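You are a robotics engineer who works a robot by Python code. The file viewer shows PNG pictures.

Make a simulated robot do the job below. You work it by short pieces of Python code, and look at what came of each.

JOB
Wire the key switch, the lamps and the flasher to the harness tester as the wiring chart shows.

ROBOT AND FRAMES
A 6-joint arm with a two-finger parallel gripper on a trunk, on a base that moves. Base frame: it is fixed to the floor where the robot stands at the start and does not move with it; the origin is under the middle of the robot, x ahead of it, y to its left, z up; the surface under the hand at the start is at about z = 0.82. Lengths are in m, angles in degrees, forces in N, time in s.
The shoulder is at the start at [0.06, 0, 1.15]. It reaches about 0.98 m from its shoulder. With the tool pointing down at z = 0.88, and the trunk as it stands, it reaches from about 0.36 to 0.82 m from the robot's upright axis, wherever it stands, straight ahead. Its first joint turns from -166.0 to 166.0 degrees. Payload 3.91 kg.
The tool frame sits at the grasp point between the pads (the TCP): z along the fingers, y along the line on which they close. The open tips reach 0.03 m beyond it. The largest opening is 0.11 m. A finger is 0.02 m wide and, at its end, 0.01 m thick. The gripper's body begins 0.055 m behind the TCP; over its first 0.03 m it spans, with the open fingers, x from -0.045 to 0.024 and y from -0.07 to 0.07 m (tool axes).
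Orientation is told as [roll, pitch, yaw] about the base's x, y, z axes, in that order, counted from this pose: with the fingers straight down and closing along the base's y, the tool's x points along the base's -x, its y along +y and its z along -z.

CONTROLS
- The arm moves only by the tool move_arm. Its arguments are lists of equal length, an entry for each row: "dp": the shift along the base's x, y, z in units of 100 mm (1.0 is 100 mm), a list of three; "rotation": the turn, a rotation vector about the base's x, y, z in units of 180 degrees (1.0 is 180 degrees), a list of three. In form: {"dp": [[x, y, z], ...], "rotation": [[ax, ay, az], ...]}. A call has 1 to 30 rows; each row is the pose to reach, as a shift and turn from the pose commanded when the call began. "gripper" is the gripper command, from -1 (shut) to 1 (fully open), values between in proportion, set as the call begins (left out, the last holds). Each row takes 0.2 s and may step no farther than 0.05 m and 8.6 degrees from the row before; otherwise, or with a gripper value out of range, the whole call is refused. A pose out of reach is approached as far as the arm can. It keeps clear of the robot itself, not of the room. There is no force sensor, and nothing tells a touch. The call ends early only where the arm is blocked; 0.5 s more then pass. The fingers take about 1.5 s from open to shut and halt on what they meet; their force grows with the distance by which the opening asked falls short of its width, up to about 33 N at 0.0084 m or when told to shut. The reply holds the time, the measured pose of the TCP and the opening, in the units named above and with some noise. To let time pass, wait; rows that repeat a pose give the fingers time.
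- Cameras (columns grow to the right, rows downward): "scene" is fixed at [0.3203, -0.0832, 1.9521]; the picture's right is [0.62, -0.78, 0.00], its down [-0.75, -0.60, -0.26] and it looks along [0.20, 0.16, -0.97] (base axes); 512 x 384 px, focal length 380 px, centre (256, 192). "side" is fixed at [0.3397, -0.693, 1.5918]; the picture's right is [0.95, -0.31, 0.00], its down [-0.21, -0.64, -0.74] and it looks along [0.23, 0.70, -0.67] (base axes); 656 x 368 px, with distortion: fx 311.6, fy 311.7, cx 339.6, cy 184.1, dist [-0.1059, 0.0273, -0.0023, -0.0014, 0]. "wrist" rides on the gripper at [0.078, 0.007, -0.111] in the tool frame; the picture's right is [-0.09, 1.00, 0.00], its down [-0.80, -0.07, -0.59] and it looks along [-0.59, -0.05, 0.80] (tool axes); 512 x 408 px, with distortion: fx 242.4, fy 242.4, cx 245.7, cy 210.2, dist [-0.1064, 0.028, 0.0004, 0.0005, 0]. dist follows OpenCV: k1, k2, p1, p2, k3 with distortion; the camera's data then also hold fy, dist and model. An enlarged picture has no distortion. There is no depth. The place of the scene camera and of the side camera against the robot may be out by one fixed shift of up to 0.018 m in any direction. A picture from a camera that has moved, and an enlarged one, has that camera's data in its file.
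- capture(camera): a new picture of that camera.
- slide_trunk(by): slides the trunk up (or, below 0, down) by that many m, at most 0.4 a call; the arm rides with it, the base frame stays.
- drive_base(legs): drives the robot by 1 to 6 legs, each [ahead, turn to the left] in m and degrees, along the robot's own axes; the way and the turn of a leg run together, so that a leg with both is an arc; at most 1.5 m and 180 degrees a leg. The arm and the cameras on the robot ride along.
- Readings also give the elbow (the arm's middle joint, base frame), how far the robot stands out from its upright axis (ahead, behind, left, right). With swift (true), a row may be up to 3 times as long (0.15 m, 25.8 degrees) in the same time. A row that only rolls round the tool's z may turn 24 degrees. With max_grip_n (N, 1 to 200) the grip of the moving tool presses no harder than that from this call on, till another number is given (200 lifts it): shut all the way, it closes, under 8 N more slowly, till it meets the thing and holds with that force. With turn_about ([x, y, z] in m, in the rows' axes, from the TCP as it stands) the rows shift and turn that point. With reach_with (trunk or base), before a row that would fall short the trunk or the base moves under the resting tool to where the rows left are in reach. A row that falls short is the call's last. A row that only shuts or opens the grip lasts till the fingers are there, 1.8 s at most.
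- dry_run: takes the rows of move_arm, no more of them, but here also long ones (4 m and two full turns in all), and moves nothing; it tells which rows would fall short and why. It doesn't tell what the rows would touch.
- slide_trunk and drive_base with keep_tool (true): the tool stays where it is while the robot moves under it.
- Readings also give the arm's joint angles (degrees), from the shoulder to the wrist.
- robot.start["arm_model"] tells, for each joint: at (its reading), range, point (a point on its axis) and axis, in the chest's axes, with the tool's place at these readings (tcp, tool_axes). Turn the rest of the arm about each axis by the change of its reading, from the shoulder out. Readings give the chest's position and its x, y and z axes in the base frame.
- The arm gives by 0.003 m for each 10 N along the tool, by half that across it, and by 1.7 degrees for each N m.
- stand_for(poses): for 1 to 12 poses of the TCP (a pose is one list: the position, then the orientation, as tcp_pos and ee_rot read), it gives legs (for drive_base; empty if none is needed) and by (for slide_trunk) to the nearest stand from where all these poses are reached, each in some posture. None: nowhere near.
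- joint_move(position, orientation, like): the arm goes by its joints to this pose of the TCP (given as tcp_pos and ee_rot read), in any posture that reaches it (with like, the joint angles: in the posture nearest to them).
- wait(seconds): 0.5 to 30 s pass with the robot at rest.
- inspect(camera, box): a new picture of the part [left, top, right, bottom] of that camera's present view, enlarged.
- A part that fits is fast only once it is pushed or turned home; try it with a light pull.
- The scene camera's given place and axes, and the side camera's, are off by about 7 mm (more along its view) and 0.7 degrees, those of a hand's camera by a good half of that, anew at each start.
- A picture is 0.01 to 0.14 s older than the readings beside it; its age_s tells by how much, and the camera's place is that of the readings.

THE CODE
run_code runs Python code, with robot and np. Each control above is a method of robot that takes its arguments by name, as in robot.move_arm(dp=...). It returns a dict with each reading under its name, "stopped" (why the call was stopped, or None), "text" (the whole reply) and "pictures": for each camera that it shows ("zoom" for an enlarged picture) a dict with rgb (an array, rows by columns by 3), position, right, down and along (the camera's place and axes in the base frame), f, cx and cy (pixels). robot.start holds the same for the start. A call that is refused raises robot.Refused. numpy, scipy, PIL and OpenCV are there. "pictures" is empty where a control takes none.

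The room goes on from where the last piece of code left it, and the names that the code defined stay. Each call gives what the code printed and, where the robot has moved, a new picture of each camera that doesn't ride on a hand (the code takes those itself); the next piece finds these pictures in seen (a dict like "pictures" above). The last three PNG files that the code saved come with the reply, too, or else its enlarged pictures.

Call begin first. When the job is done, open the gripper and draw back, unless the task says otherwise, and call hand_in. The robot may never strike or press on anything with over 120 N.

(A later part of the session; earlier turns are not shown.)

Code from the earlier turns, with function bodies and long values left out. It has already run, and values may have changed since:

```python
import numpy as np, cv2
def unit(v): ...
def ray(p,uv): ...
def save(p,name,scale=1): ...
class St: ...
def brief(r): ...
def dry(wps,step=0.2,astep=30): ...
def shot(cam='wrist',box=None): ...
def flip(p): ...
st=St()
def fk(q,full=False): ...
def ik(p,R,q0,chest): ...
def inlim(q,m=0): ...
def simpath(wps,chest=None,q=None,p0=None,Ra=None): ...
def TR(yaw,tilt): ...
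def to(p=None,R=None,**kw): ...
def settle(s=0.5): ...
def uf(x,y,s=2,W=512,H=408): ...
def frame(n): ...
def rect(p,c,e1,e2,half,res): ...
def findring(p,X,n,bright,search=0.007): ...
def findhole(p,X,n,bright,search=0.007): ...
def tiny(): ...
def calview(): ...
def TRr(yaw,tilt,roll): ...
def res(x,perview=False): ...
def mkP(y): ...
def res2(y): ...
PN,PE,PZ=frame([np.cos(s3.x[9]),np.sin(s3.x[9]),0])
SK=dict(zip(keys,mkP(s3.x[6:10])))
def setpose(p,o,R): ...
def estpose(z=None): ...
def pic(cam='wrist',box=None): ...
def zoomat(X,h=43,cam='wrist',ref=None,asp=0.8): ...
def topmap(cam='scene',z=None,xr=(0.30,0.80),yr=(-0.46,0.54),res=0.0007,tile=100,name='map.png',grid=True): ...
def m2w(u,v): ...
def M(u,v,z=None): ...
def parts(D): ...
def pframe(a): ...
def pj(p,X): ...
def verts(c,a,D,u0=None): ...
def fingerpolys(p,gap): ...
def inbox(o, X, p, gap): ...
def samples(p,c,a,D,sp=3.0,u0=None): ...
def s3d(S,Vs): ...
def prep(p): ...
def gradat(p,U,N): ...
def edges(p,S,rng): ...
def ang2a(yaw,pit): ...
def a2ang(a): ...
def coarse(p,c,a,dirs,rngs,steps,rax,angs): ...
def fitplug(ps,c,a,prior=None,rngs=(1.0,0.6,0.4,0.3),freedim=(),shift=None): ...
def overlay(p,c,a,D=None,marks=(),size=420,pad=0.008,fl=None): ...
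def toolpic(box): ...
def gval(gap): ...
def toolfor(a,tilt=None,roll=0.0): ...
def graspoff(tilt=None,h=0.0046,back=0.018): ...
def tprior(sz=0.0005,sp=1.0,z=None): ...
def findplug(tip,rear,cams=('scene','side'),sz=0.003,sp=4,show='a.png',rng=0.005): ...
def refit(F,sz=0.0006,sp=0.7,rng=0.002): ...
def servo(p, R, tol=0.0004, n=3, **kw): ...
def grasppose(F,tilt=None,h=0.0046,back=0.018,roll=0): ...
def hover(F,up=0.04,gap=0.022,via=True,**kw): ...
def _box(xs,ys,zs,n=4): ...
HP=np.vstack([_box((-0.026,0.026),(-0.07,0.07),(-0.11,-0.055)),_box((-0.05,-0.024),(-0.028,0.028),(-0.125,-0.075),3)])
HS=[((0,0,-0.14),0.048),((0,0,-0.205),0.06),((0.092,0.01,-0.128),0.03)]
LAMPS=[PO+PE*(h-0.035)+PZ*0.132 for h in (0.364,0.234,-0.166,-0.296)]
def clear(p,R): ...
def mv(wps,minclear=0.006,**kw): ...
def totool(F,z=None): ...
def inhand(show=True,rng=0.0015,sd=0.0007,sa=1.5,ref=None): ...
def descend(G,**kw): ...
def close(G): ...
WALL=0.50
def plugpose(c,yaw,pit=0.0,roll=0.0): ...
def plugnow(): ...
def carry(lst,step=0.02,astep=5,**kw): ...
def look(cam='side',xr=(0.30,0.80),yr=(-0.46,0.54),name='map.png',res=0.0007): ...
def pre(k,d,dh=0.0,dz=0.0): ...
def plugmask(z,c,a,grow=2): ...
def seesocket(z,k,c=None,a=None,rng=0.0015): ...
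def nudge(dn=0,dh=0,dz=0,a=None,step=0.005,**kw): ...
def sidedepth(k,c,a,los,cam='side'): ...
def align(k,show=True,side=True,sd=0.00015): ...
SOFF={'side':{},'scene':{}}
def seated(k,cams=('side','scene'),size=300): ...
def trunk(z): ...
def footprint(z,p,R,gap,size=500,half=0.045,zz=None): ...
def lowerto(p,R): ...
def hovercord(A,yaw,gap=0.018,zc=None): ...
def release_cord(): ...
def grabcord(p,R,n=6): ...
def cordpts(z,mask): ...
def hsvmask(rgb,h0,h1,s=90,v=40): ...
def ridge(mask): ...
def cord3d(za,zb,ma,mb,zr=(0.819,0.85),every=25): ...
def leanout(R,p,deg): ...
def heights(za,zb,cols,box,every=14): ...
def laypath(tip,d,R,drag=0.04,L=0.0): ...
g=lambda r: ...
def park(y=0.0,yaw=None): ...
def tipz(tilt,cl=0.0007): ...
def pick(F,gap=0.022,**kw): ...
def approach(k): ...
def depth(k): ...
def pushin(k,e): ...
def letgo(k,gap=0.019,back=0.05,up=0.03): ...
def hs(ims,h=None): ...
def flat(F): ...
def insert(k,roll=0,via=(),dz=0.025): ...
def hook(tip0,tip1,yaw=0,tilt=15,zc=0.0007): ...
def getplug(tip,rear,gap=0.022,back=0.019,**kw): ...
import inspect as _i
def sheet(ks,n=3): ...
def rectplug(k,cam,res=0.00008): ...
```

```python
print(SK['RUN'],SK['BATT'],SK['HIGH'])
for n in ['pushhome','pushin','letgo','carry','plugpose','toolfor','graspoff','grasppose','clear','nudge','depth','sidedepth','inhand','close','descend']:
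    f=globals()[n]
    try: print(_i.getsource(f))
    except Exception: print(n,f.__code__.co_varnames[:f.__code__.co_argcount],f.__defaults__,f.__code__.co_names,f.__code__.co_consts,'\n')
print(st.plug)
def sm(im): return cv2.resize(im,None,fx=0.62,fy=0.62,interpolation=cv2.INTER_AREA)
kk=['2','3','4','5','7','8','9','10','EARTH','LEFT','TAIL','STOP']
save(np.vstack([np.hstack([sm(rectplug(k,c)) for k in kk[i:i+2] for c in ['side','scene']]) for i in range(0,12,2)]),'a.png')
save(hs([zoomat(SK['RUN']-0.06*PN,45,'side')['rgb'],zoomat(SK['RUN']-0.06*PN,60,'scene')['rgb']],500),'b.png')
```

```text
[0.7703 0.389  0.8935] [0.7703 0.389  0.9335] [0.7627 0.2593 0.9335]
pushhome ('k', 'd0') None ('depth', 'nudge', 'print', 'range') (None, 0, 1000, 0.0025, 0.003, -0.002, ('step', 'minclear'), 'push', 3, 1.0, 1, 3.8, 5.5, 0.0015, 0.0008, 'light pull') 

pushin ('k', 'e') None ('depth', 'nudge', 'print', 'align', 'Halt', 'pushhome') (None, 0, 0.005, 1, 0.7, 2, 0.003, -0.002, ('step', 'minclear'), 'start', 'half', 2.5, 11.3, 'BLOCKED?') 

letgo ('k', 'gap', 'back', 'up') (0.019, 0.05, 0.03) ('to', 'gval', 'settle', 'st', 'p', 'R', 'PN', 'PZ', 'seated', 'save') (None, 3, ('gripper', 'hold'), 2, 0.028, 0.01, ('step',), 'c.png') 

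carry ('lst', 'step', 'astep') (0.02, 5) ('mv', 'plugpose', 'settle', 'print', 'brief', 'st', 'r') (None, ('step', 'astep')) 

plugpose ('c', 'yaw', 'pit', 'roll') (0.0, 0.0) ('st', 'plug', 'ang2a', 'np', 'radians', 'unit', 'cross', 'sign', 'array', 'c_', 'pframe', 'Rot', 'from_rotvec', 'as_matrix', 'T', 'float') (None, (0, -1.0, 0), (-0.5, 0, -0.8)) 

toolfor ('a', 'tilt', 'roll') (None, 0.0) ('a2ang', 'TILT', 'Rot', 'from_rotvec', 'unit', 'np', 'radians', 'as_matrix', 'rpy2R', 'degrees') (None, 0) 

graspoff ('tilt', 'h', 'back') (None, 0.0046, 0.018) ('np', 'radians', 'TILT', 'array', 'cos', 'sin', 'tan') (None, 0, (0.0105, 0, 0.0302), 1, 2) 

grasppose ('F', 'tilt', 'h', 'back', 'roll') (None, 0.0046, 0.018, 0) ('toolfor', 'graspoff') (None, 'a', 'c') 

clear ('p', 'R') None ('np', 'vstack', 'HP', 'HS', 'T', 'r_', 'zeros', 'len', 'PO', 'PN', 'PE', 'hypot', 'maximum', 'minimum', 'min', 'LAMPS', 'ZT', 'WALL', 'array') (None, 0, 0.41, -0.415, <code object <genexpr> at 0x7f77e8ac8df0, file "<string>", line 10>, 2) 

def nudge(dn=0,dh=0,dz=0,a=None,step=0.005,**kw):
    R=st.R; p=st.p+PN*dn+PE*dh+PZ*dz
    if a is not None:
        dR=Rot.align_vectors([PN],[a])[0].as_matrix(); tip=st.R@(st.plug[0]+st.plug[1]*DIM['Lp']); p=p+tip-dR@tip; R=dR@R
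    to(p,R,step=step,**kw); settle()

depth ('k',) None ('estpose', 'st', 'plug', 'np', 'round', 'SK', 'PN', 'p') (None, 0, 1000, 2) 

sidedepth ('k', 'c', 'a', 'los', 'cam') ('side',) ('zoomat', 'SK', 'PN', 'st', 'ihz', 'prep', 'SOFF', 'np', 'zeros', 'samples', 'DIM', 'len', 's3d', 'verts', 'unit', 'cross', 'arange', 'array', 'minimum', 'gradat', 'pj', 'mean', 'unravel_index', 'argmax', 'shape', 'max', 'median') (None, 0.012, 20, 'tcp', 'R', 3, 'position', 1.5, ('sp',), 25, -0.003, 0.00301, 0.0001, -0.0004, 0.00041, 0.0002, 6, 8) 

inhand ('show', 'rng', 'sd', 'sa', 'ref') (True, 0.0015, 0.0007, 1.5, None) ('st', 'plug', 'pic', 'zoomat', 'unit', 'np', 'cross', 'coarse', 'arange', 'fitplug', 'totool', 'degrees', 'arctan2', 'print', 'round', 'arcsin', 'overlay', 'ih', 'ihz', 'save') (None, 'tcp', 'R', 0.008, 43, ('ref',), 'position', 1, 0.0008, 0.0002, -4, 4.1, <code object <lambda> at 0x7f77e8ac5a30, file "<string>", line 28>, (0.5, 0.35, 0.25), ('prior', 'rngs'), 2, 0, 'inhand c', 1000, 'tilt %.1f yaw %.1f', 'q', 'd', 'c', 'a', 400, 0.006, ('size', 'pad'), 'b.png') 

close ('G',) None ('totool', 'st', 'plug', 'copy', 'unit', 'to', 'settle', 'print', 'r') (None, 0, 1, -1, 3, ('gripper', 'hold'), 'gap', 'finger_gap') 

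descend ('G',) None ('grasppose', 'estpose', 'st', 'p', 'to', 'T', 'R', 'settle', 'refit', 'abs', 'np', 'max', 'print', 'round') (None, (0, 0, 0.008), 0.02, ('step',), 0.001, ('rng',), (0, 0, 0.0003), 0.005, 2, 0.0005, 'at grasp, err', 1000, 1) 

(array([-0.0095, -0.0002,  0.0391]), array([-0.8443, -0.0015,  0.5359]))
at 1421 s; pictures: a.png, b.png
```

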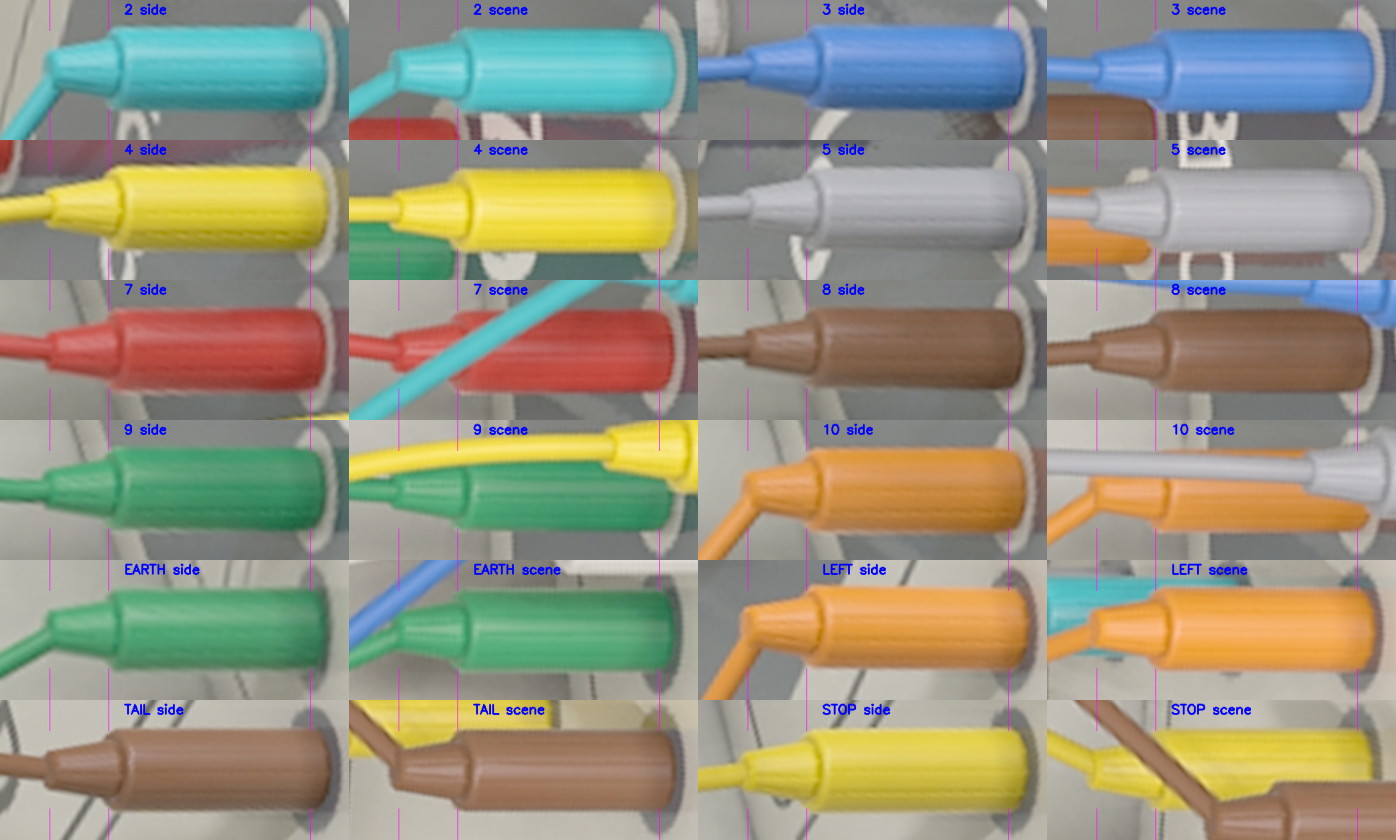

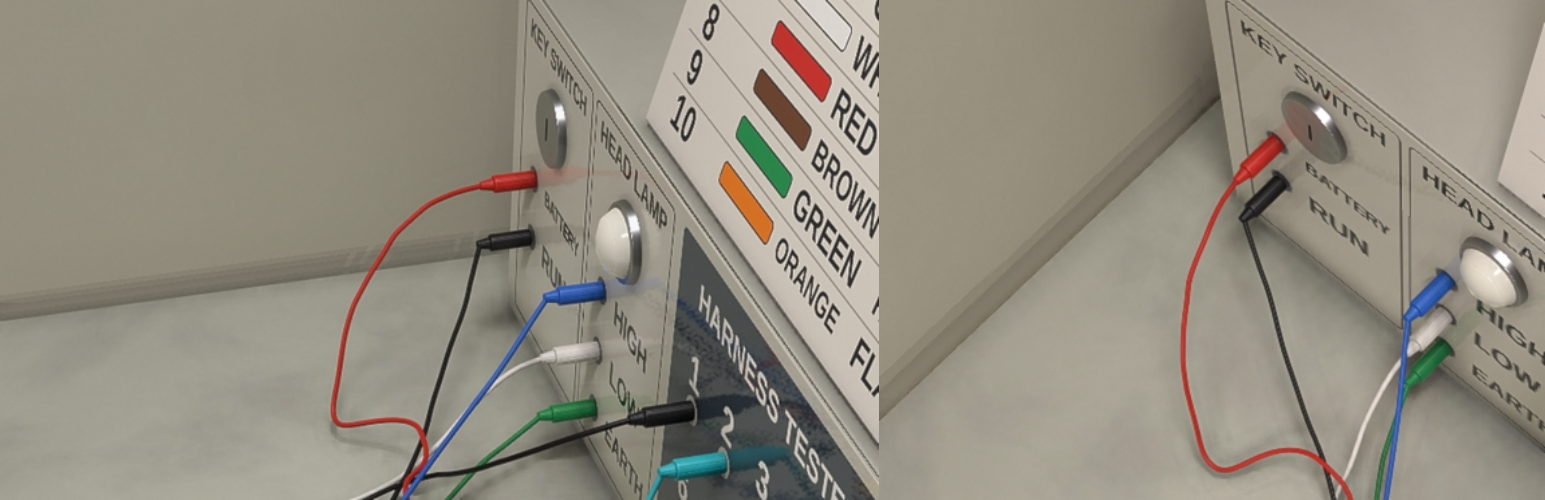

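```python
print(np.round(HP,3).tolist(), HS, WALL, LAMPS)
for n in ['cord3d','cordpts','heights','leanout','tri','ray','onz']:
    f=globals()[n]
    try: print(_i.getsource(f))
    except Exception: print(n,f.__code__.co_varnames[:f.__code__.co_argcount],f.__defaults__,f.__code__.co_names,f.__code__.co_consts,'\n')
zA=zoomat(SK['RUN']-0.06*PN,45,'side'); zB=zoomat(SK['RUN']-0.06*PN,60,'scene'); prep(zA); prep(zB)
print(zA['rgb'].shape,zB['rgb'].shape)
save(zA['rgb'],'a.png'); save(zB['rgb'],'b.png')
```

```text
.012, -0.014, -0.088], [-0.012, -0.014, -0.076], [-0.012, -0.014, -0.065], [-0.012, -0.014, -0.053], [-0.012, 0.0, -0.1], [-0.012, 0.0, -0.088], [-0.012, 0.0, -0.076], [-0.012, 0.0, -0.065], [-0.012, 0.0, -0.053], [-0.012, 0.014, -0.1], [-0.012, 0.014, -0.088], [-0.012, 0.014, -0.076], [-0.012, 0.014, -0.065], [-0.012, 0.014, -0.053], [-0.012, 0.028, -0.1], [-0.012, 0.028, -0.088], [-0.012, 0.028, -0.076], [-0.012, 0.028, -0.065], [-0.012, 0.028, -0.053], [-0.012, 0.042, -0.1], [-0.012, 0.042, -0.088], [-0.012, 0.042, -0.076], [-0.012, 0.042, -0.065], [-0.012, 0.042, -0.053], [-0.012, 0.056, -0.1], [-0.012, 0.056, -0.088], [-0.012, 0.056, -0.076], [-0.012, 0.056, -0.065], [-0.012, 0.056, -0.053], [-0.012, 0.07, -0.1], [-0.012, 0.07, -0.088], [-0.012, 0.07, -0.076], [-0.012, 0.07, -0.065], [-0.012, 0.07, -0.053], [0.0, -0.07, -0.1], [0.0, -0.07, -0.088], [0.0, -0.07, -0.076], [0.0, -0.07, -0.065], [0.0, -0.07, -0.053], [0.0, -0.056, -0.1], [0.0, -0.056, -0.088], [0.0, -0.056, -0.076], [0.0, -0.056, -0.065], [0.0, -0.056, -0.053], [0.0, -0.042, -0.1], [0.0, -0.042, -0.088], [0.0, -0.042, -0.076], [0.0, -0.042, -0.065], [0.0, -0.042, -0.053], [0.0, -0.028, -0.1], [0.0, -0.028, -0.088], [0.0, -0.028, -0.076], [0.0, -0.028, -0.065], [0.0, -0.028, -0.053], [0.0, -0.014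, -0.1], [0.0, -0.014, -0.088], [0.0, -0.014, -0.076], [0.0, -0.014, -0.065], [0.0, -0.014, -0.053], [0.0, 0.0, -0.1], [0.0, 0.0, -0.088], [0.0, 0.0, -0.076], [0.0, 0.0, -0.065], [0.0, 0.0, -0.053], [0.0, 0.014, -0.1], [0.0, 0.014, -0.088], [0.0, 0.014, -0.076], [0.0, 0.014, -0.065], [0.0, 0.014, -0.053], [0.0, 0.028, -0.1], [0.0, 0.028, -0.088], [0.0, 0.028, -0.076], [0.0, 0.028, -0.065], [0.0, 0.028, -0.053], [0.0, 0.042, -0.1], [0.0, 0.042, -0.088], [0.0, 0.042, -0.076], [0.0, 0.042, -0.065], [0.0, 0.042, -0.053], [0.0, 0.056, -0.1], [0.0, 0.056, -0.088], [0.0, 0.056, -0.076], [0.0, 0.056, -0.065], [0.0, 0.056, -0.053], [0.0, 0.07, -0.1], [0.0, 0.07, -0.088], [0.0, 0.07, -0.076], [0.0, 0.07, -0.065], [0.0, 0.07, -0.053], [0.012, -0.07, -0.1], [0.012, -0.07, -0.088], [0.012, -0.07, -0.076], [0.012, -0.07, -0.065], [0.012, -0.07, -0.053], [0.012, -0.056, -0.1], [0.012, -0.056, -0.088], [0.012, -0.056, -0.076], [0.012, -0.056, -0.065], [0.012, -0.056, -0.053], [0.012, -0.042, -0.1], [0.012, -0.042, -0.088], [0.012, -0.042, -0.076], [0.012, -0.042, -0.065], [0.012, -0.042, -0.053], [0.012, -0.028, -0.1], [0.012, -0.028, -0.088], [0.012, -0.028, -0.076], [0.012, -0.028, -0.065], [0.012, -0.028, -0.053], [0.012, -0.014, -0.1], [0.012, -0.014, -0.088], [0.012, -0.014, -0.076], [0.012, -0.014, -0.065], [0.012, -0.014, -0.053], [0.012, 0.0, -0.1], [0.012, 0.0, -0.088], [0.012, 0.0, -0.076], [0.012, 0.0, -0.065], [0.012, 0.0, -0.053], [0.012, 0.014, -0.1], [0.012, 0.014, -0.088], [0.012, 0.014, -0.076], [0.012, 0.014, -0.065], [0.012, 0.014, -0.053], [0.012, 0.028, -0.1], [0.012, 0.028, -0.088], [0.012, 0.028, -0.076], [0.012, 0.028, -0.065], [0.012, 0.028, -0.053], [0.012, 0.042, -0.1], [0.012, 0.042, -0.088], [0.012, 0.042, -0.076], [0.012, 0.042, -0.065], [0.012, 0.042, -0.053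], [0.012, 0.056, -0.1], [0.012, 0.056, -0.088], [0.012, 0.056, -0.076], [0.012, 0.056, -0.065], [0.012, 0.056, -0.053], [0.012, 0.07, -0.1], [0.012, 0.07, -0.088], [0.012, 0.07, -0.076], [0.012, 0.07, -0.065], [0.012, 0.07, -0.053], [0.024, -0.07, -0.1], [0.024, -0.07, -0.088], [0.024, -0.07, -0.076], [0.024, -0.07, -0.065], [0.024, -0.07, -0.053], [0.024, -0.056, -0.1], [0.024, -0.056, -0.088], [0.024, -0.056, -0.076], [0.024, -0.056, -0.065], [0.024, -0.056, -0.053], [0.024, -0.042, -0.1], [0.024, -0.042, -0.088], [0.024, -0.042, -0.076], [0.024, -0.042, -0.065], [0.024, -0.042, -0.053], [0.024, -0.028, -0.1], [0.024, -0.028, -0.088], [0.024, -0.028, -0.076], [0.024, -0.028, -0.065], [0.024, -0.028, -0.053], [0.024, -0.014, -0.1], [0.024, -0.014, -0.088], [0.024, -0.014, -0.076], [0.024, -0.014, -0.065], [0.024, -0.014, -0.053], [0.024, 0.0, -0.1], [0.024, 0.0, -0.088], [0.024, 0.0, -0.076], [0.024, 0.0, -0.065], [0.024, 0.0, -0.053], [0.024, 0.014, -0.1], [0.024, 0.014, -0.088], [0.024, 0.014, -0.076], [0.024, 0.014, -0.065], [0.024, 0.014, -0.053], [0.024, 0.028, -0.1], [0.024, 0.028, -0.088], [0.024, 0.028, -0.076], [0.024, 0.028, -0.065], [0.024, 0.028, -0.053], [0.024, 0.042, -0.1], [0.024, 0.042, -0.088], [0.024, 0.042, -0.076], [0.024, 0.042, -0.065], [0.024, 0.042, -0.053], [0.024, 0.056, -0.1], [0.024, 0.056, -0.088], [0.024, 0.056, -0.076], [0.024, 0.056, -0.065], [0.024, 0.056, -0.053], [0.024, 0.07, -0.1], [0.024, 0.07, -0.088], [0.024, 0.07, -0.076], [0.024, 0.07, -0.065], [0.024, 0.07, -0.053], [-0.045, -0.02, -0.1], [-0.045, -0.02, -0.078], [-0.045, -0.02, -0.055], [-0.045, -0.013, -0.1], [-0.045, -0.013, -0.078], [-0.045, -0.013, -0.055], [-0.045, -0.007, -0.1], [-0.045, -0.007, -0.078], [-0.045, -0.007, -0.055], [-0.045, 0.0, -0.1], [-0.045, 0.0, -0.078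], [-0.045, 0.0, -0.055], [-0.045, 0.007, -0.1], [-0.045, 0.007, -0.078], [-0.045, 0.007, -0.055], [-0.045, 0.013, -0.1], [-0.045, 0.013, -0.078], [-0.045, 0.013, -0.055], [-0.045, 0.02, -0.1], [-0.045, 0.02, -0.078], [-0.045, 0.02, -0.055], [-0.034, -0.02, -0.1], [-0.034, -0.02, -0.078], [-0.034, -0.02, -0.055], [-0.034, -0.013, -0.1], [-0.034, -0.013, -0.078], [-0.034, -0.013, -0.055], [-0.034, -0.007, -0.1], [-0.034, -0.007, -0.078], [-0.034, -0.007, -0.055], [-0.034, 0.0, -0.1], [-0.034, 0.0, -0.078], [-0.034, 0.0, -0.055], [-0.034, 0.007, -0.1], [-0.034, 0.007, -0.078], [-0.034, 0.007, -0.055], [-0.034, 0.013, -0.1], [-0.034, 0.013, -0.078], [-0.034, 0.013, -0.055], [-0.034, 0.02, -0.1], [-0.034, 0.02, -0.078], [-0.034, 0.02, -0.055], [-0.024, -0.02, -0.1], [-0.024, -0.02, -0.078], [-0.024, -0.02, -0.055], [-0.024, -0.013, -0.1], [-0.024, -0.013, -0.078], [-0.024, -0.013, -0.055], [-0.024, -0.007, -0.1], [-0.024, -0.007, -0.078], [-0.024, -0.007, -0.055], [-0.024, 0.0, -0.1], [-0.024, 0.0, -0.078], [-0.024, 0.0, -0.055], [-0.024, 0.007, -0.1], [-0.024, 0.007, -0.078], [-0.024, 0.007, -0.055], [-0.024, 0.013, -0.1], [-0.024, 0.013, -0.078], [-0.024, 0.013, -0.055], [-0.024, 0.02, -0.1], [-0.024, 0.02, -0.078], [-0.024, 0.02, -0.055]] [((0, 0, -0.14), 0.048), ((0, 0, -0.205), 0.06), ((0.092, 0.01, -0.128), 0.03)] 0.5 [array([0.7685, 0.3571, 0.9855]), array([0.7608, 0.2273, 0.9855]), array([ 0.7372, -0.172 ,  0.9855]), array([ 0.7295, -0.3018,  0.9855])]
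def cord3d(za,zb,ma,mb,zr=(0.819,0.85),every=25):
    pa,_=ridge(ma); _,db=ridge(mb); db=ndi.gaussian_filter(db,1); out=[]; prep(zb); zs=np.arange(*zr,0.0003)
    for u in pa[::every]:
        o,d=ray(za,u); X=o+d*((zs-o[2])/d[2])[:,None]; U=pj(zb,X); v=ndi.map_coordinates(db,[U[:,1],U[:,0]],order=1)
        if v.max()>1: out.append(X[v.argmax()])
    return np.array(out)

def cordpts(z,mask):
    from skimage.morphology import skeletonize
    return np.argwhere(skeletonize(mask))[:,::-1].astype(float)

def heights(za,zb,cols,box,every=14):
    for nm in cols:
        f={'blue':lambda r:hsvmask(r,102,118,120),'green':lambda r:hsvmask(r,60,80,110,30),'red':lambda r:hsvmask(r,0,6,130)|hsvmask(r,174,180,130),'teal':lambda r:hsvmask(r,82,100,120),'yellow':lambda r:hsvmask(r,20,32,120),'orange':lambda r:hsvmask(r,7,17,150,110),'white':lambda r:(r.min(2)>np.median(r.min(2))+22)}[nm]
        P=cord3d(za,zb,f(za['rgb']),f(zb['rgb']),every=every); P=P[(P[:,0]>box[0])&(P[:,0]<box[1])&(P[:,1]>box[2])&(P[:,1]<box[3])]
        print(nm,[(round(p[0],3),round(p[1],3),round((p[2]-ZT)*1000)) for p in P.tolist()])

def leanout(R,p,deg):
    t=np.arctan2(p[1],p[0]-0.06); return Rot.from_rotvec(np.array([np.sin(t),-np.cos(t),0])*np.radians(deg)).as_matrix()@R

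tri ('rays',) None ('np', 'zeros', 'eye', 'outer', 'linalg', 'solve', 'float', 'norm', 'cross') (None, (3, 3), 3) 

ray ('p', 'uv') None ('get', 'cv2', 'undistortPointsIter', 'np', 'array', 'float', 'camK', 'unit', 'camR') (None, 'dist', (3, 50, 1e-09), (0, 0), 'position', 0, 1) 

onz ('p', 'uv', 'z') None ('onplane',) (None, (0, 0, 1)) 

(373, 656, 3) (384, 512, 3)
at 1421 s; pictures: a.png, b.png
```

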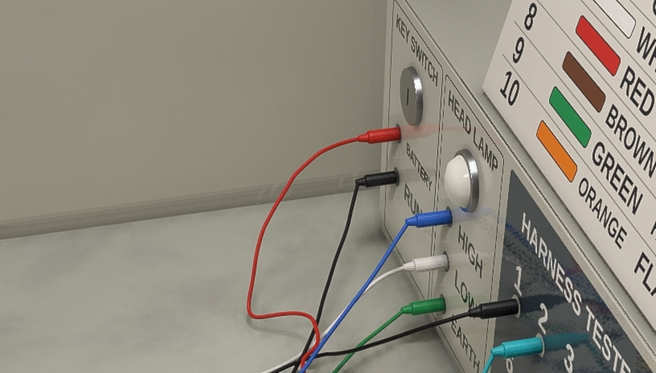

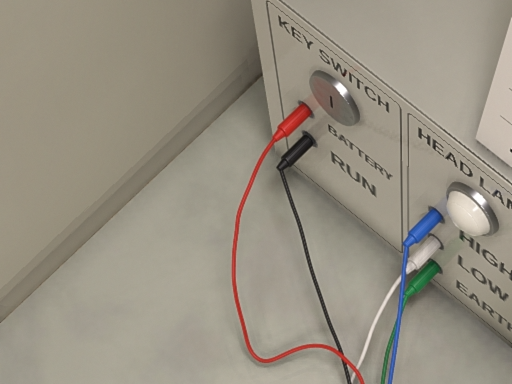

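```python
from scipy.spatial import cKDTree
def poly(P,n=200):
    P=np.array(P,float); s=np.r_[0,np.cumsum(np.linalg.norm(np.diff(P,axis=0),axis=1))]; t=np.linspace(0,s[-1],n)
    return np.stack([np.interp(t,s,P[:,i]) for i in range(P.shape[1])],1)
def c3(A,B):
    Bd=poly(B,600); T=cKDTree(Bd); out=[]
    for u in poly(A,14):
        o,d=ray(zA,u); ts=np.arange(0.9,1.6,0.0005); X=o+d*ts[:,None]; dd,_=T.query(pj(zB,X)); out.append(X[dd.argmin()])
    return np.array(out)
red=c3([(360,139),(335,145),(312,157),(291,178),(272,210),(258,245),(250,285),(249,312)],[(276,139),(262,160),(250,185),(238,215),(234,260),(238,310),(250,350),(262,360)])
blk=c3([(358,183),(349,225),(334,262),(324,305),(308,350)],[(282,169),(297,215),(310,270),(328,320),(346,370),(350,384)])
blu=c3([(408,222),(380,265),(345,310),(320,345)],[(406,244),(403,290),(397,345),(391,384)])
wht=c3([(404,267),(385,274),(365,290),(340,315)],[(410,268),(392,290),(374,325),(360,365),(352,384)])
def loc(P): return np.round(np.c_[-(P-SK['RUN'])@PN,(P-SK['RUN'])@PE,(P-SK['RUN'])@PZ]*1000).astype(int)
for n,P in dict(red=red,blk=blk,blu=blu,wht=wht).items(): print(n,loc(P).tolist())
def boxd(Q,lo,hi): return np.linalg.norm(np.maximum(np.maximum(np.array(lo)-Q,Q-np.array(hi)),0),axis=1)
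def handd(p,R,X,gap=0.018):
    Q=(X-p)@R; Qa=Q.copy(); Qa[:,1]=abs(Qa[:,1])
    d=[boxd(Qa,(-0.0105,0,0.0),(0.0105,gap/2+0.013,0.03)),boxd(Qa,(-0.0105,0,-0.055),(0.0105,gap/2+0.022,0.0)),
       boxd(Q,(-0.024,-0.07,-0.1),(0.024,0.07,-0.053)),boxd(Q,(-0.045,-0.02,-0.1),(0,0.02,-0.055))]
    for c,r in HS: d.append(np.linalg.norm(Q-np.array(c),axis=1)-r)
    return np.min(d,axis=0)
def plugpts(k): return SK[k]-np.linspace(0,0.034,10)[:,None]*PN
OB=dict(BATT=(plugpts('BATT'),0.0053),HL=(np.vstack([plugpts(k) for k in ['HIGH','LOW','EARTH']]),0.0053),red=(poly(red),0.0015),blk=(poly(blk)[15:],0.0015),blu=(poly(blu),0.0015),wht=(poly(wht),0.0015))
FR=dict(c=SK['RUN']-0.0013*PN,a=PN.copy())
for tilt in [33,45,55]:
  for roll in [-50,-40,-30,-20,20,30,40,50,60]:
    R=toolfor(PN,tilt,roll); at=R.T@PN
    g=FR['c']-0.017*PN; p=g-R@np.array([0,0,0.022])
    q=ik(p,R,st.r['joint angles'],st.r['chest position'])
    print(tilt,roll,np.round(-R[:,2],2),{n:round((handd(p,R,X).min()-r)*1000) for n,(X,r) in OB.items()},np.round(clear(p,R),3) if not isinstance(clear(p,R),tuple) else clear(p,R), np.round(q[0] if isinstance(q,tuple) else q), q[1] if isinstance(q,tuple) else '')
```

```text
red [[33, 0, 40], [48, -4, 40], [62, -8, 39], [76, -12, 36], [87, -15, 28], [97, -19, 20], [106, -24, 11], [114, -29, 1], [121, -36, -9], [128, -43, -18], [132, -45, -32], [137, -54, -42], [140, -60, -55], [141, -60, -71]]
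blk [[34, -4, 1], [39, -13, -5], [44, -23, -11], [49, -31, -18], [55, -41, -23], [63, -52, -27], [70, -62, -31], [75, -73, -36], [81, -84, -40], [86, -94, -45], [92, -106, -48], [100, -120, -49], [107, -133, -51], [113, -143, -55]]
blu [[32, -129, 40], [38, -134, 35], [45, -139, 31], [51, -144, 26], [57, -148, 21], [63, -153, 17], [70, -157, 13], [77, -162, 9], [84, -167, 5], [91, -171, 1], [97, -175, -4], [103, -178, -9], [108, -178, -17], [112, -175, -27]]
wht [[34, -132, 1], [39, -132, 0], [43, -132, -1], [48, -132, -2], [52, -132, -5], [56, -132, -7], [60, -133, -10], [64, -134, -12], [68, -134, -15], [71, -135, -18], [75, -135, -22], [79, -136, -24], [83, -137, -27], [87, -139, -29]]
33 -50 [-0.51  0.67  0.54] {'BATT': -5, 'HL': 101, 'red': -2, 'blk': 13, 'blu': 109, 'wht': 107} [ 0.024  0.04   0.052 -0.07 ] [-43.  73.   0.   4. -57. 103.  17.] False
33 -40 [-0.51  0.57  0.64] {'BATT': -5, 'HL': 100, 'red': -2, 'blk': 13, 'blu': 109, 'wht': 106} [ 0.022  0.028  0.067 -0.046] [-42.  72.   0.   2. -50. 101.  21.] False
33 -30 [-0.52  0.45  0.73] {'BATT': -5, 'HL': 99, 'red': -2, 'blk': 12, 'blu': 108, 'wht': 106} [ 0.022  0.02   0.082 -0.019] [-41.  71.   0.   0. -42.  98.  25.] False
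33 -20 [-0.53  0.32  0.79] {'BATT': -5, 'HL': 92, 'red': -2, 'blk': 11, 'blu': 97, 'wht': 106} [0.022 0.018 0.097 0.011] [-39.  70.   0.  -1. -35.  95.  28.] False
33 20 [-0.56 -0.25  0.79] {'BATT': -5, 'HL': 34, 'red': -2, 'blk': 6, 'blu': 38, 'wht': 58} [0.022 0.003 0.097 0.087] [-30.  39.   0.  59.  -5.  44.  42.] True
33 30 [-0.57 -0.39  0.73] {'BATT': -5, 'HL': 23, 'red': -2, 'blk': 5, 'blu': 27, 'wht': 43} [0.022 0.003 0.082 0.1  ] [-28.  37.   0.  66.   7.  35.  36.] True
33 40 [-0.58 -0.51  0.64] {'BATT': -5, 'HL': 20, 'red': -2, 'blk': 3, 'blu': 21, 'wht': 30} [0.022 0.006 0.067 0.114] [-26.  35.   0.  72.  26.  27.  23.] True
33 50 [-0.58 -0.61  0.54] {'BATT': -5, 'HL': 17, 'red': -2, 'blk': 2, 'blu': 15, 'wht': 16} [0.022 0.017 0.052 0.129] [-24.  34.   0.  77.  55.  23.   0.] True
33 60 [-0.59 -0.69  0.42] {'BATT': -2, 'HL': 12, 'red': 0, 'blk': 1, 'blu': 17, 'wht': 3} [0.022 0.019 0.038 0.144] [-23.  34.   0.  81.  86.  25. -25.] True
45 -50 [-0.67  0.58  0.45] {'BATT': -5, 'HL': 101, 'red': -2, 'blk': 13, 'blu': 109, 'wht': 107} [ 0.042  0.047  0.044 -0.047] [-44.  70.   0.  11. -62.  90.  21.] False
45 -40 [-0.68  0.5   0.54] {'BATT': -5, 'HL': 100, 'red': -2, 'blk': 12, 'blu': 109, 'wht': 106} [ 0.041  0.039  0.057 -0.027] [-43.  61.   0.  27. -56.  82.  32.] True
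45 -30 [-0.69  0.39  0.61] {'BATT': -2, 'HL': 99, 'red': -2, 'blk': 11, 'blu': 105, 'wht': 106} [ 0.041  0.034  0.07  -0.004] [-42.  55.   0.  36. -51.  75.  40.] True
45 -20 [-0.69  0.28  0.66] {'BATT': 0, 'HL': 90, 'red': -2, 'blk': 10, 'blu': 94, 'wht': 105} [0.041 0.034 0.079 0.021] [-40.  50.   0.  44. -46.  67.  47.] True
45 20 [-0.72 -0.2   0.66] {'BATT': 0, 'HL': 40, 'red': -2, 'blk': 3, 'blu': 44, 'wht': 58} [0.041 0.021 0.084 0.083] [-33.  36.   0.  70. -26.  30.  62.] True
45 30 [-0.73 -0.31  0.61] {'BATT': -2, 'HL': 37, 'red': -2, 'blk': 2, 'blu': 41, 'wht': 45} [0.041 0.021 0.07  0.093] [-31.  34.   0.  75. -18.  20.  61.] True
45 40 [-0.73 -0.41  0.54] {'BATT': -5, 'HL': 33, 'red': -2, 'blk': 0, 'blu': 38, 'wht': 34} [0.041 0.023 0.057 0.106] [-29.  32.   0.  80.  -0.  11.  50.] True
45 50 [-0.74 -0.5   0.45] {'BATT': -5, 'HL': 33, 'red': -2, 'blk': -2, 'blu': 36, 'wht': 25} [0.041 0.03  0.044 0.119] [-28.  32.   0.  84.  74.   6. -18.] True
45 60 [-0.74 -0.57  0.35] {'BATT': -2, 'HL': 34, 'red': -2, 'blk': -2, 'blu': 38, 'wht': 18} [0.041 0.034 0.031 0.132] [-26.  32.   0.  87. 128.  13. -65.] True
55 -50 [-0.79  0.49  0.37] {'BATT': -4, 'HL': 101, 'red': -1, 'blk': 12, 'blu': 109, 'wht': 107} [ 0.056  0.054  0.035 -0.024] [-44.  54.   0.  47. -70.  73.  39.] True
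55 -40 [-0.8   0.42  0.44] {'BATT': 0, 'HL': 99, 'red': -2, 'blk': 11, 'blu': 109, 'wht': 106} [ 0.056  0.048  0.046 -0.008] [-43.  51.   0.  50. -66.  68.  46.] True
55 -30 [-0.8   0.33  0.5 ] {'BATT': 4, 'HL': 96, 'red': -2, 'blk': 10, 'blu': 101, 'wht': 106} [0.056 0.045 0.048 0.011] [-42.  48.   0.  54. -62.  63.  53.] True
55 -20 [-0.81  0.24  0.54] {'BATT': 6, 'HL': 88, 'red': -2, 'blk': 8, 'blu': 92, 'wht': 97} [0.056 0.046 0.051 0.031] [-41.  44.   0.  59. -59.  56.  60.] True
55 20 [-0.83 -0.15  0.54] {'BATT': 6, 'HL': 48, 'red': -2, 'blk': 1, 'blu': 53, 'wht': 59} [0.056 0.037 0.057 0.078] [-35.  34.   0.  76. -57.  25.  92.] True
55 30 [-0.83 -0.24  0.5 ] {'BATT': 4, 'HL': 48, 'red': -2, 'blk': -2, 'blu': 51, 'wht': 47} [0.056 0.036 0.058 0.087] [-34.  33.   0.  80. -64.  17. 107.] True
55 40 [-0.84 -0.32  0.44] {'BATT': 0, 'HL': 43, 'red': -2, 'blk': -2, 'blu': 53, 'wht': 39} [0.056 0.037 0.047 0.097] [-32.  32.   0.  84. -87.  10. 138.] True
55 50 [-0.84 -0.39  0.37] {'BATT': -4, 'HL': 45, 'red': -2, 'blk': -2, 'blu': 54, 'wht': 35} [0.056 0.042 0.035 0.108] [-31.  32.   0.  87.  39.  -9.  19.] True
55 60 [-0.85 -0.45  0.29] {'BATT': -2, 'HL': 48, 'red': -2, 'blk': -2, 'blu': 54, 'wht': 32} [0.056 0.046 0.025 0.11 ] [-30.  32.   0.  90.   8. -15.  58.] True
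at 1421 s; pictures: none, as the robot has not moved
```

```python
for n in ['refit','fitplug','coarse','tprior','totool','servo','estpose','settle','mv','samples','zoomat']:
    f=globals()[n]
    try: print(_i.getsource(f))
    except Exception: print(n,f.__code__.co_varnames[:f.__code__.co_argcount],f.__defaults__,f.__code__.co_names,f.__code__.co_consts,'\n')
for tilt,roll,back in [(55,-20,0.021),(55,-15,0.021),(60,-15,0.021),(60,-20,0.021),(60,-10,0.021),(65,-15,0.021)]:
    R=toolfor(PN,tilt,roll); g=FR['c']-back*PN; p=g-R@np.array([0,0,0.023])
    q=ik(p,R,st.r['joint angles'],st.r['chest position'])
    print(tilt,roll,{n:round((handd(p,R,X).min()-r)*1000) for n,(X,r) in OB.items()},np.round(clear(p,R),3), np.round(q[0]),q[1])
```

```text
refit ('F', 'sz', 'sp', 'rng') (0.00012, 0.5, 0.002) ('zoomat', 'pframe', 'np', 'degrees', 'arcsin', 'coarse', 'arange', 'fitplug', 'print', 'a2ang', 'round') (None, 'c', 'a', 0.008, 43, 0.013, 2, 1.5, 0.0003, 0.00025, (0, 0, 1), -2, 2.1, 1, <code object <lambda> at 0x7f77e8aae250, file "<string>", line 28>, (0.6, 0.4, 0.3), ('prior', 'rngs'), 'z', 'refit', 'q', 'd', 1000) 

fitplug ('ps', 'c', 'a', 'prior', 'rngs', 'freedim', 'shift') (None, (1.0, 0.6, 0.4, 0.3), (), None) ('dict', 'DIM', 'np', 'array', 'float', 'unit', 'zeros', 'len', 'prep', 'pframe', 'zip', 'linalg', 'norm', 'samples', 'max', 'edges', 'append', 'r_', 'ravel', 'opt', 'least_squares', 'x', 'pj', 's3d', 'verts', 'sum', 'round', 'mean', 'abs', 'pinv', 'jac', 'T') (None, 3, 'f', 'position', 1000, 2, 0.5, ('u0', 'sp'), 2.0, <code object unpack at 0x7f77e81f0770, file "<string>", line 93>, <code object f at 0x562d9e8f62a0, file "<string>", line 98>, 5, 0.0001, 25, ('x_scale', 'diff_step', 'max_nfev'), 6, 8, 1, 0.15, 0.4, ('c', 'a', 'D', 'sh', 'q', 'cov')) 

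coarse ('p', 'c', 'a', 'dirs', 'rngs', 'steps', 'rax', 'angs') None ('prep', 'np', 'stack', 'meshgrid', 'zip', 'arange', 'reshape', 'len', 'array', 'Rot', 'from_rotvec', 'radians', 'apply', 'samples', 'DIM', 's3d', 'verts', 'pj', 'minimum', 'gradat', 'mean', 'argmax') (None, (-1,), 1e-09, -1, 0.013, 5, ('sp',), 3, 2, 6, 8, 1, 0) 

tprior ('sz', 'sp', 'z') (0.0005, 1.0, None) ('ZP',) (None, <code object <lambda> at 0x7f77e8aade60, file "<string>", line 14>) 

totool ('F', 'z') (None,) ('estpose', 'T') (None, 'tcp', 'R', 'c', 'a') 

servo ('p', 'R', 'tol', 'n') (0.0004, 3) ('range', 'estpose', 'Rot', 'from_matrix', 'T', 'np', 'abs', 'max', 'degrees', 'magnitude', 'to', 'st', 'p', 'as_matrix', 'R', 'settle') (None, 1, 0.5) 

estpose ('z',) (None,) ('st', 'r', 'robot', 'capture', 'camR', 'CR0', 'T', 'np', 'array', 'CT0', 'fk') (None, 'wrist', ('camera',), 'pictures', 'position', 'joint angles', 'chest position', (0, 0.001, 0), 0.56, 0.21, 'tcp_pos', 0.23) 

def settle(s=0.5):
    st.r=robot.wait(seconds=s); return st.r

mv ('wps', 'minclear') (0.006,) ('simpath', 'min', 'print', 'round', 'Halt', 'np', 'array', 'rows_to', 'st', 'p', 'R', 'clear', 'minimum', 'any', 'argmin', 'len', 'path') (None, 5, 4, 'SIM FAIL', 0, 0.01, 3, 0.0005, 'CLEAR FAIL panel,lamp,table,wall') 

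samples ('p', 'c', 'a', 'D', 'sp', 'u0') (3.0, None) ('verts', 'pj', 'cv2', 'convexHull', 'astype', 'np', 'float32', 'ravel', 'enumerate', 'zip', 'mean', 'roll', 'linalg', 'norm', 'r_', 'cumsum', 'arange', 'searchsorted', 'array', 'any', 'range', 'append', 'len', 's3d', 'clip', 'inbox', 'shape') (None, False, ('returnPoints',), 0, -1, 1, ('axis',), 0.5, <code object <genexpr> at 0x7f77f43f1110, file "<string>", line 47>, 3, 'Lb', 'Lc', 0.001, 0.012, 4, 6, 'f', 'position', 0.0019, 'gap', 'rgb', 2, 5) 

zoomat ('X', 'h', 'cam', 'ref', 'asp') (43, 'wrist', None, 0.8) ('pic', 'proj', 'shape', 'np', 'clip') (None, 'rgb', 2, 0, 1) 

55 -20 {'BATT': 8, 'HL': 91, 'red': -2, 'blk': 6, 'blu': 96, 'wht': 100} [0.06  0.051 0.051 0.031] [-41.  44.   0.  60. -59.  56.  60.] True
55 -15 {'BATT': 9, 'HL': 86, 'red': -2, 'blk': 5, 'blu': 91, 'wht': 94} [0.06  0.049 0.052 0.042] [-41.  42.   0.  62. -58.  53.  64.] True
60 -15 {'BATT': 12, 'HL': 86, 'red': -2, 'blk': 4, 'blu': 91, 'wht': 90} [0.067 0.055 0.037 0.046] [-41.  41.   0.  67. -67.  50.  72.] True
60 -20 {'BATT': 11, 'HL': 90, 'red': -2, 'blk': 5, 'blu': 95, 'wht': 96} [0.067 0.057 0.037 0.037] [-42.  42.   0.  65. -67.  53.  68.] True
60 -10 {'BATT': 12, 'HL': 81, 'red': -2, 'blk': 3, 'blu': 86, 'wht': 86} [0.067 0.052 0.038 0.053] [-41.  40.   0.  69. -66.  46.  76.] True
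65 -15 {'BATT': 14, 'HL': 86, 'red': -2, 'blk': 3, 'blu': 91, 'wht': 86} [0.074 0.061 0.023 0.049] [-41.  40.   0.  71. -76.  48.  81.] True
at 1421 s; pictures: none, as the robot has not moved
```

```python
T_=np.radians(55); h_=0.007
aT=np.array([-np.cos(T_),0,np.sin(T_)]); nT=np.array([np.sin(T_),0,np.cos(T_)])
cT=np.array([0.0105,0,0.0302])-h_*nT+0.0165*aT
RG=toolfor(PN,55,-18); print(RG.T@PN,aT,cT)
pG=FR['c']-RG@cT
def so(s,l=0): return pG-s*RG[:,2]+l*RG[:,1]
print(RG[:,1])
for s,l in [(0.11,0.012),(0.07,0.012),(0.05,0.012),(0.03,0.01),(0.018,0),(0,0),(-0.004,0)]:
    p=so(s,l); print(s,l,{n:round((handd(p,RG,X).min()-r)*1000) for n,(X,r) in OB.items()},np.round(clear(p,RG),3))
w=[([0.50,0.15,1.05],TR(0,30)),([0.60,0.36,1.02],toolfor(PN,48,-12)),(so(0.11,0.012),RG)]
full=w+[(so(0.03,0.01),RG),(so(0.018),RG),(pG,RG),(pG+0.008*PN,RG)]
print(dry(full)['text']); r=simpath(full); print(r[0],np.round(r[1][::4]))
try:
    mv(w,gripper=gval(0.018)); settle()
except Exception as ex: print('EX',repr(ex))
print(brief(st.r))
save(hs([zoomat(SK['RUN']-0.06*PN,45,'side')['rgb'],flip(pic('wrist')['rgb'])],500),'a.png')
```

```text
[-0.5736 -0.      0.8192] [-0.5736  0.      0.8192] [-0.0047  0.      0.0397]
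[ 0.0561  0.9494 -0.309 ]
0.11 0.012 {'BATT': 66, 'HL': 152, 'red': 41, 'blk': 94, 'blu': 156, 'wht': 161} [0.146 0.144 0.113 0.003]
0.07 0.012 {'BATT': 27, 'HL': 132, 'red': 11, 'blk': 54, 'blu': 136, 'wht': 139} [0.113 0.106 0.092 0.01 ]
0.05 0.012 {'BATT': 8, 'HL': 125, 'red': 4, 'blk': 35, 'blu': 129, 'wht': 131} [0.097 0.088 0.081 0.014]
0.03 0.01 {'BATT': 1, 'HL': 118, 'red': -2, 'blk': 19, 'blu': 122, 'wht': 123} [0.08  0.07  0.07  0.019]
0.018 0 {'BATT': 1, 'HL': 102, 'red': -2, 'blk': 13, 'blu': 107, 'wht': 111} [0.071 0.06  0.067 0.031]
0 0 {'BATT': 1, 'HL': 89, 'red': -2, 'blk': 13, 'blu': 93, 'wht': 100} [0.056 0.046 0.057 0.034]
-0.004 0 {'BATT': 1, 'HL': 86, 'red': -2, 'blk': 13, 'blu': 90, 'wht': 97} [0.052 0.043 0.055 0.035]
every row is in reach
True [[ -0. -22.   0. 100.  -0.  94.   3.]
 [-15. -15.   0. 100.  -5.  77.  17.]
 [-24.  -6.   0.  98. -13.  61.  28.]
 [-37.   6.   0.  90. -32.  59.  47.]
 [-46.  22.   0.  75. -47.  63.  58.]
 [-49.  36.   0.  63. -58.  63.  62.]
 [-42.  42.   0.  60. -58.  57.  61.]]
CLEAR FAIL panel,lamp,table,wall [0.1459 0.1445 0.1134 0.0029] [58 58 58 58] 59
EX Halt()
t=1421.0 p=[0.329, 0.0005, 1.0958] rpy=[0.0, -8.0, -3.0] gap=0.0194 j=[-0.4, -21.9, 0.0, 100.2, -0.5, 93.7, 3.3] stop=None
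at 1421 s; pictures: scene, side, a.png
```

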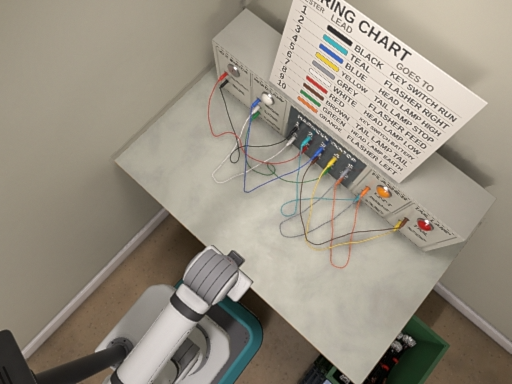

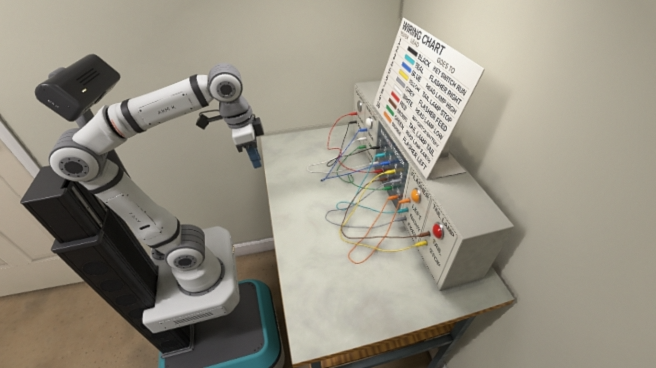

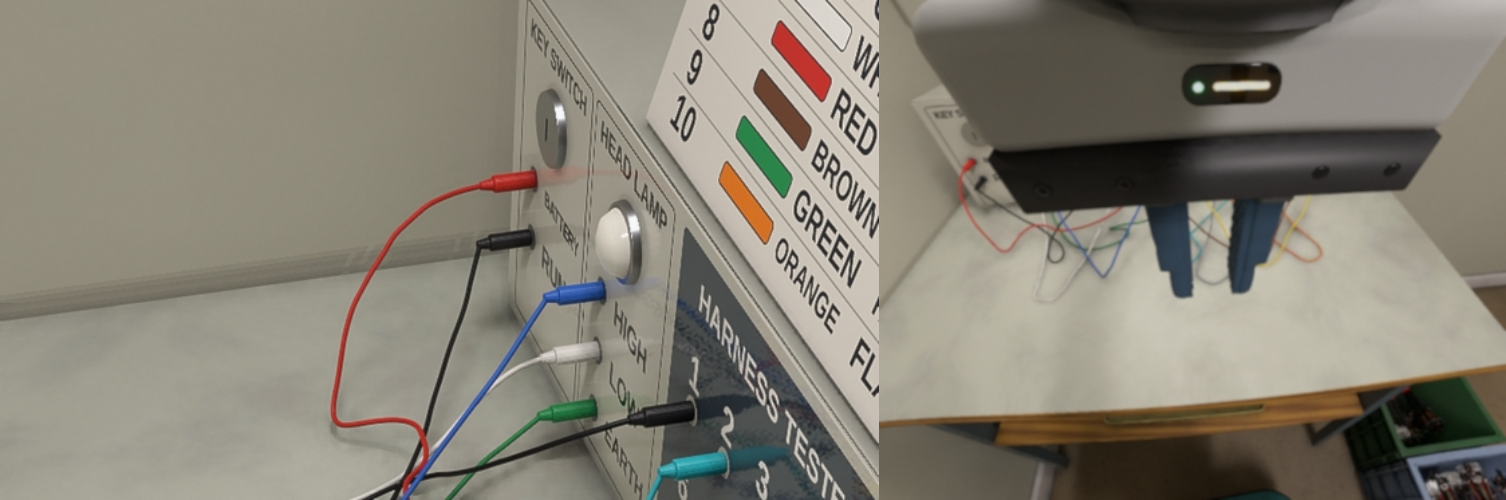

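```python
T_=np.radians(65); h_=0.007
aT=np.array([-np.cos(T_),0,np.sin(T_)]); nT=np.array([np.sin(T_),0,np.cos(T_)])
cT=np.array([0.0105,0,0.0302])-h_*nT+0.0138*aT
RG=toolfor(PN,65,-10); pG=FR['c']-RG@cT
def so(o,l=0,u=0): return pG-o*PN+l*PE+u*PZ
for s in [(0.11,0.015,0.04),(0.08,0.015,0.015),(0.05,0.012,0.008),(0.035,0.005,0.004),(0.02,0,0.002),(0,0,0),(-0.004,0,0)]:
    p=so(*s); print(s,{n:round((handd(p,RG,X).min()-r)*1000) for n,(X,r) in OB.items()},np.round(clear(p,RG),3))
w=[([0.50,0.15,1.05],TR(0,30)),([0.60,0.34,1.02],toolfor(PN,50,-8)),(so(0.11,0.015,0.04),RG)]
full=w+[(so(0.05,0.012,0.008),RG),(pG,RG),(pG+0.008*PN,RG)]
print(dry(full)['text']); r=simpath(full); print(r[0],np.round(r[1][::4]))
try:
    mv(w,gripper=gval(0.018)); settle()
except Exception as ex: print('EX',repr(ex))
print(brief(st.r))
save(hs([zoomat(SK['RUN']-0.06*PN,45,'side')['rgb'],flip(pic('wrist')['rgb'])],500),'a.png')
```

```text
(0.11, 0.015, 0.04) {'BATT': 78, 'HL': 146, 'red': 33, 'blk': 94, 'blu': 150, 'wht': 147} [0.179 0.165 0.069 0.038]
(0.08, 0.015, 0.015) {'BATT': 48, 'HL': 131, 'red': 8, 'blk': 57, 'blu': 135, 'wht': 130} [0.149 0.133 0.044 0.038]
(0.05, 0.012, 0.008) {'BATT': 23, 'HL': 118, 'red': -2, 'blk': 26, 'blu': 124, 'wht': 120} [0.119 0.104 0.037 0.041]
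(0.035, 0.005, 0.004) {'BATT': 18, 'HL': 108, 'red': -2, 'blk': 11, 'blu': 113, 'wht': 106} [0.104 0.088 0.033 0.048]
(0.02, 0, 0.002) {'BATT': 14, 'HL': 94, 'red': -2, 'blk': 3, 'blu': 98, 'wht': 93} [0.089 0.072 0.031 0.053]
(0, 0, 0) {'BATT': 8, 'HL': 80, 'red': -2, 'blk': 10, 'blu': 85, 'wht': 83} [0.069 0.053 0.029 0.053]
(-0.004, 0, 0) {'BATT': 6, 'HL': 78, 'red': -2, 'blk': 11, 'blu': 83, 'wht': 82} [0.065 0.05  0.029 0.053]
every row is in reach
True [[ -0. -22.   0. 100.  -0.  94.   3.]
 [-15. -15.   0. 100.  -5.  77.  17.]
 [-24.  -6.   0.  98. -13.  61.  28.]
 [-36.   5.   0.  92. -32.  56.  47.]
 [-44.  18.   0.  81. -48.  57.  62.]
 [-49.  28.   0.  83. -75.  52.  88.]
 [-43.  37.   0.  74. -76.  46.  86.]]
t=1425.9 p=[0.6231, 0.4156, 0.9467] rpy=[-22.5, -62.8, 17.0] gap=0.0182 j=[-49.3, 28.4, 0.0, 83.5, -74.7, 52.3, 88.1] stop=None
at 1426 s; pictures: scene, side, a.png
```

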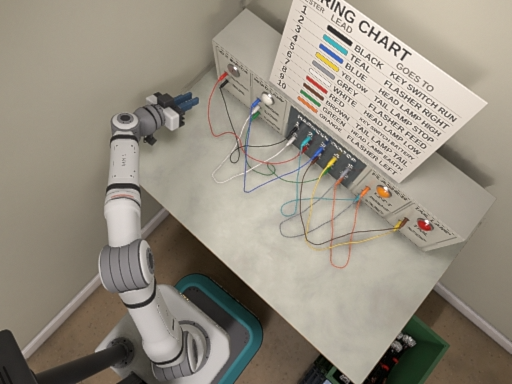

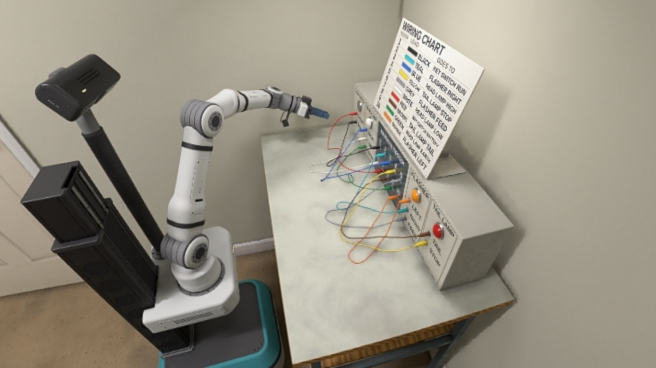

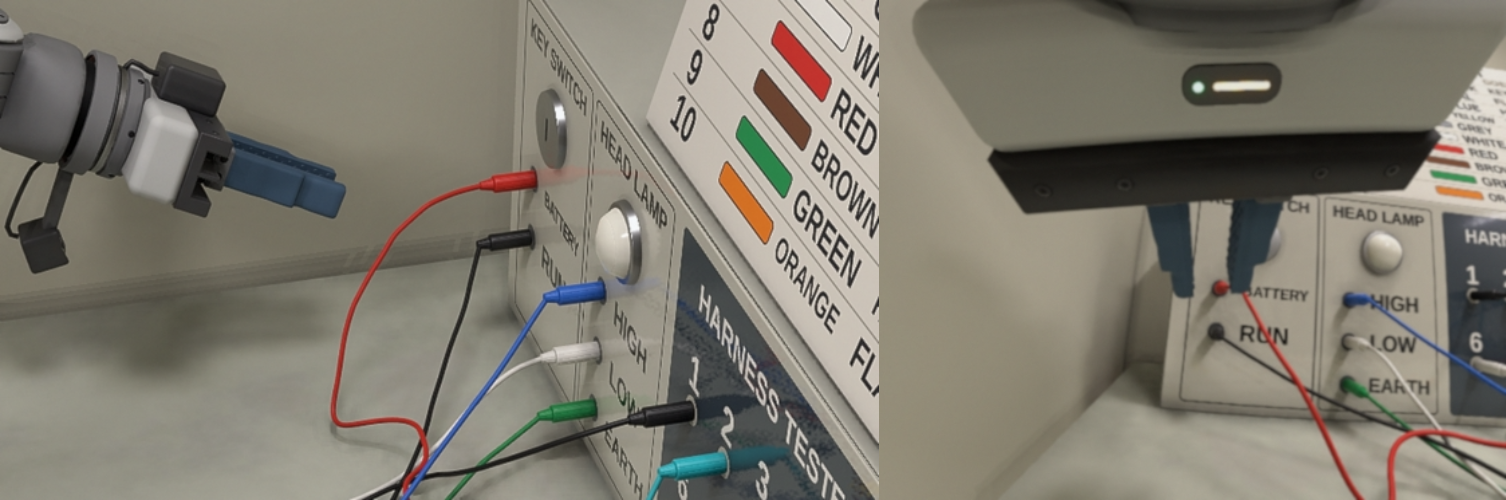

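```python
def viewrun(name='a.png',o=0.0):
    p,R=estpose()[:2]
    z=zoomat(SK['RUN']-0.012*PN,43,'wrist'); prep(z)
    im=(255*(np.array(z['rgb'])/255.)**0.6).astype(np.uint8).copy()
    # ring and plug rear as expected from the measured pose
    th=np.linspace(0,2*np.pi,60)
    for c,r,col in [(SK['RUN'],0.008,(0,255,0)),(SK['RUN']-0.0273*PN,0.00525,(255,0,255))]:
        for u in pj(z,c+r*(np.cos(th)[:,None]*PE+np.sin(th)[:,None]*PZ)): cv2.circle(im,(int(round(u[0])),int(round(u[1]))),1,col,-1)
    st.zr=z
    s=zoomat(SK['RUN']-0.04*PN,24,'side')['rgb']; c=zoomat(SK['RUN']-0.04*PN,30,'scene')['rgb']
    save(hs([flip(im),s,c],420),name)
    print('plug front in tool',np.round(R.T@(FR['c']-p)*1000,1),'wanted',np.round(cT*1000,1),'axis',np.round(R.T@PN,3), 'err n,e,z',np.round(np.array([PN,PE,PZ])@(p+R@cT-FR['c'])*1000,1))
try:
    mv([(so(0.08,0.015,0.015),RG),(so(0.05,0.012,0.008),RG),(so(0.032,0.003,0.003),RG)],step=0.01); settle()
except Exception as ex: print('EX',repr(ex))
print(brief(st.r)); viewrun()
```

```text
t=1428.9 p=[0.6997, 0.3997, 0.91] rpy=[-22.5, -62.8, 17.0] gap=0.0179 j=[-43.0, 36.3, 0.0, 76.0, -76.1, 46.5, 86.6] stop=None
plug front in tool [-13.7  -4.6  69.9] wanted [-1.7  0.  39.7] axis [-0.429 -0.003  0.903] err n,e,z [-32.4   4.8   1.2]
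at 1429 s; pictures: scene, side, a.png
```

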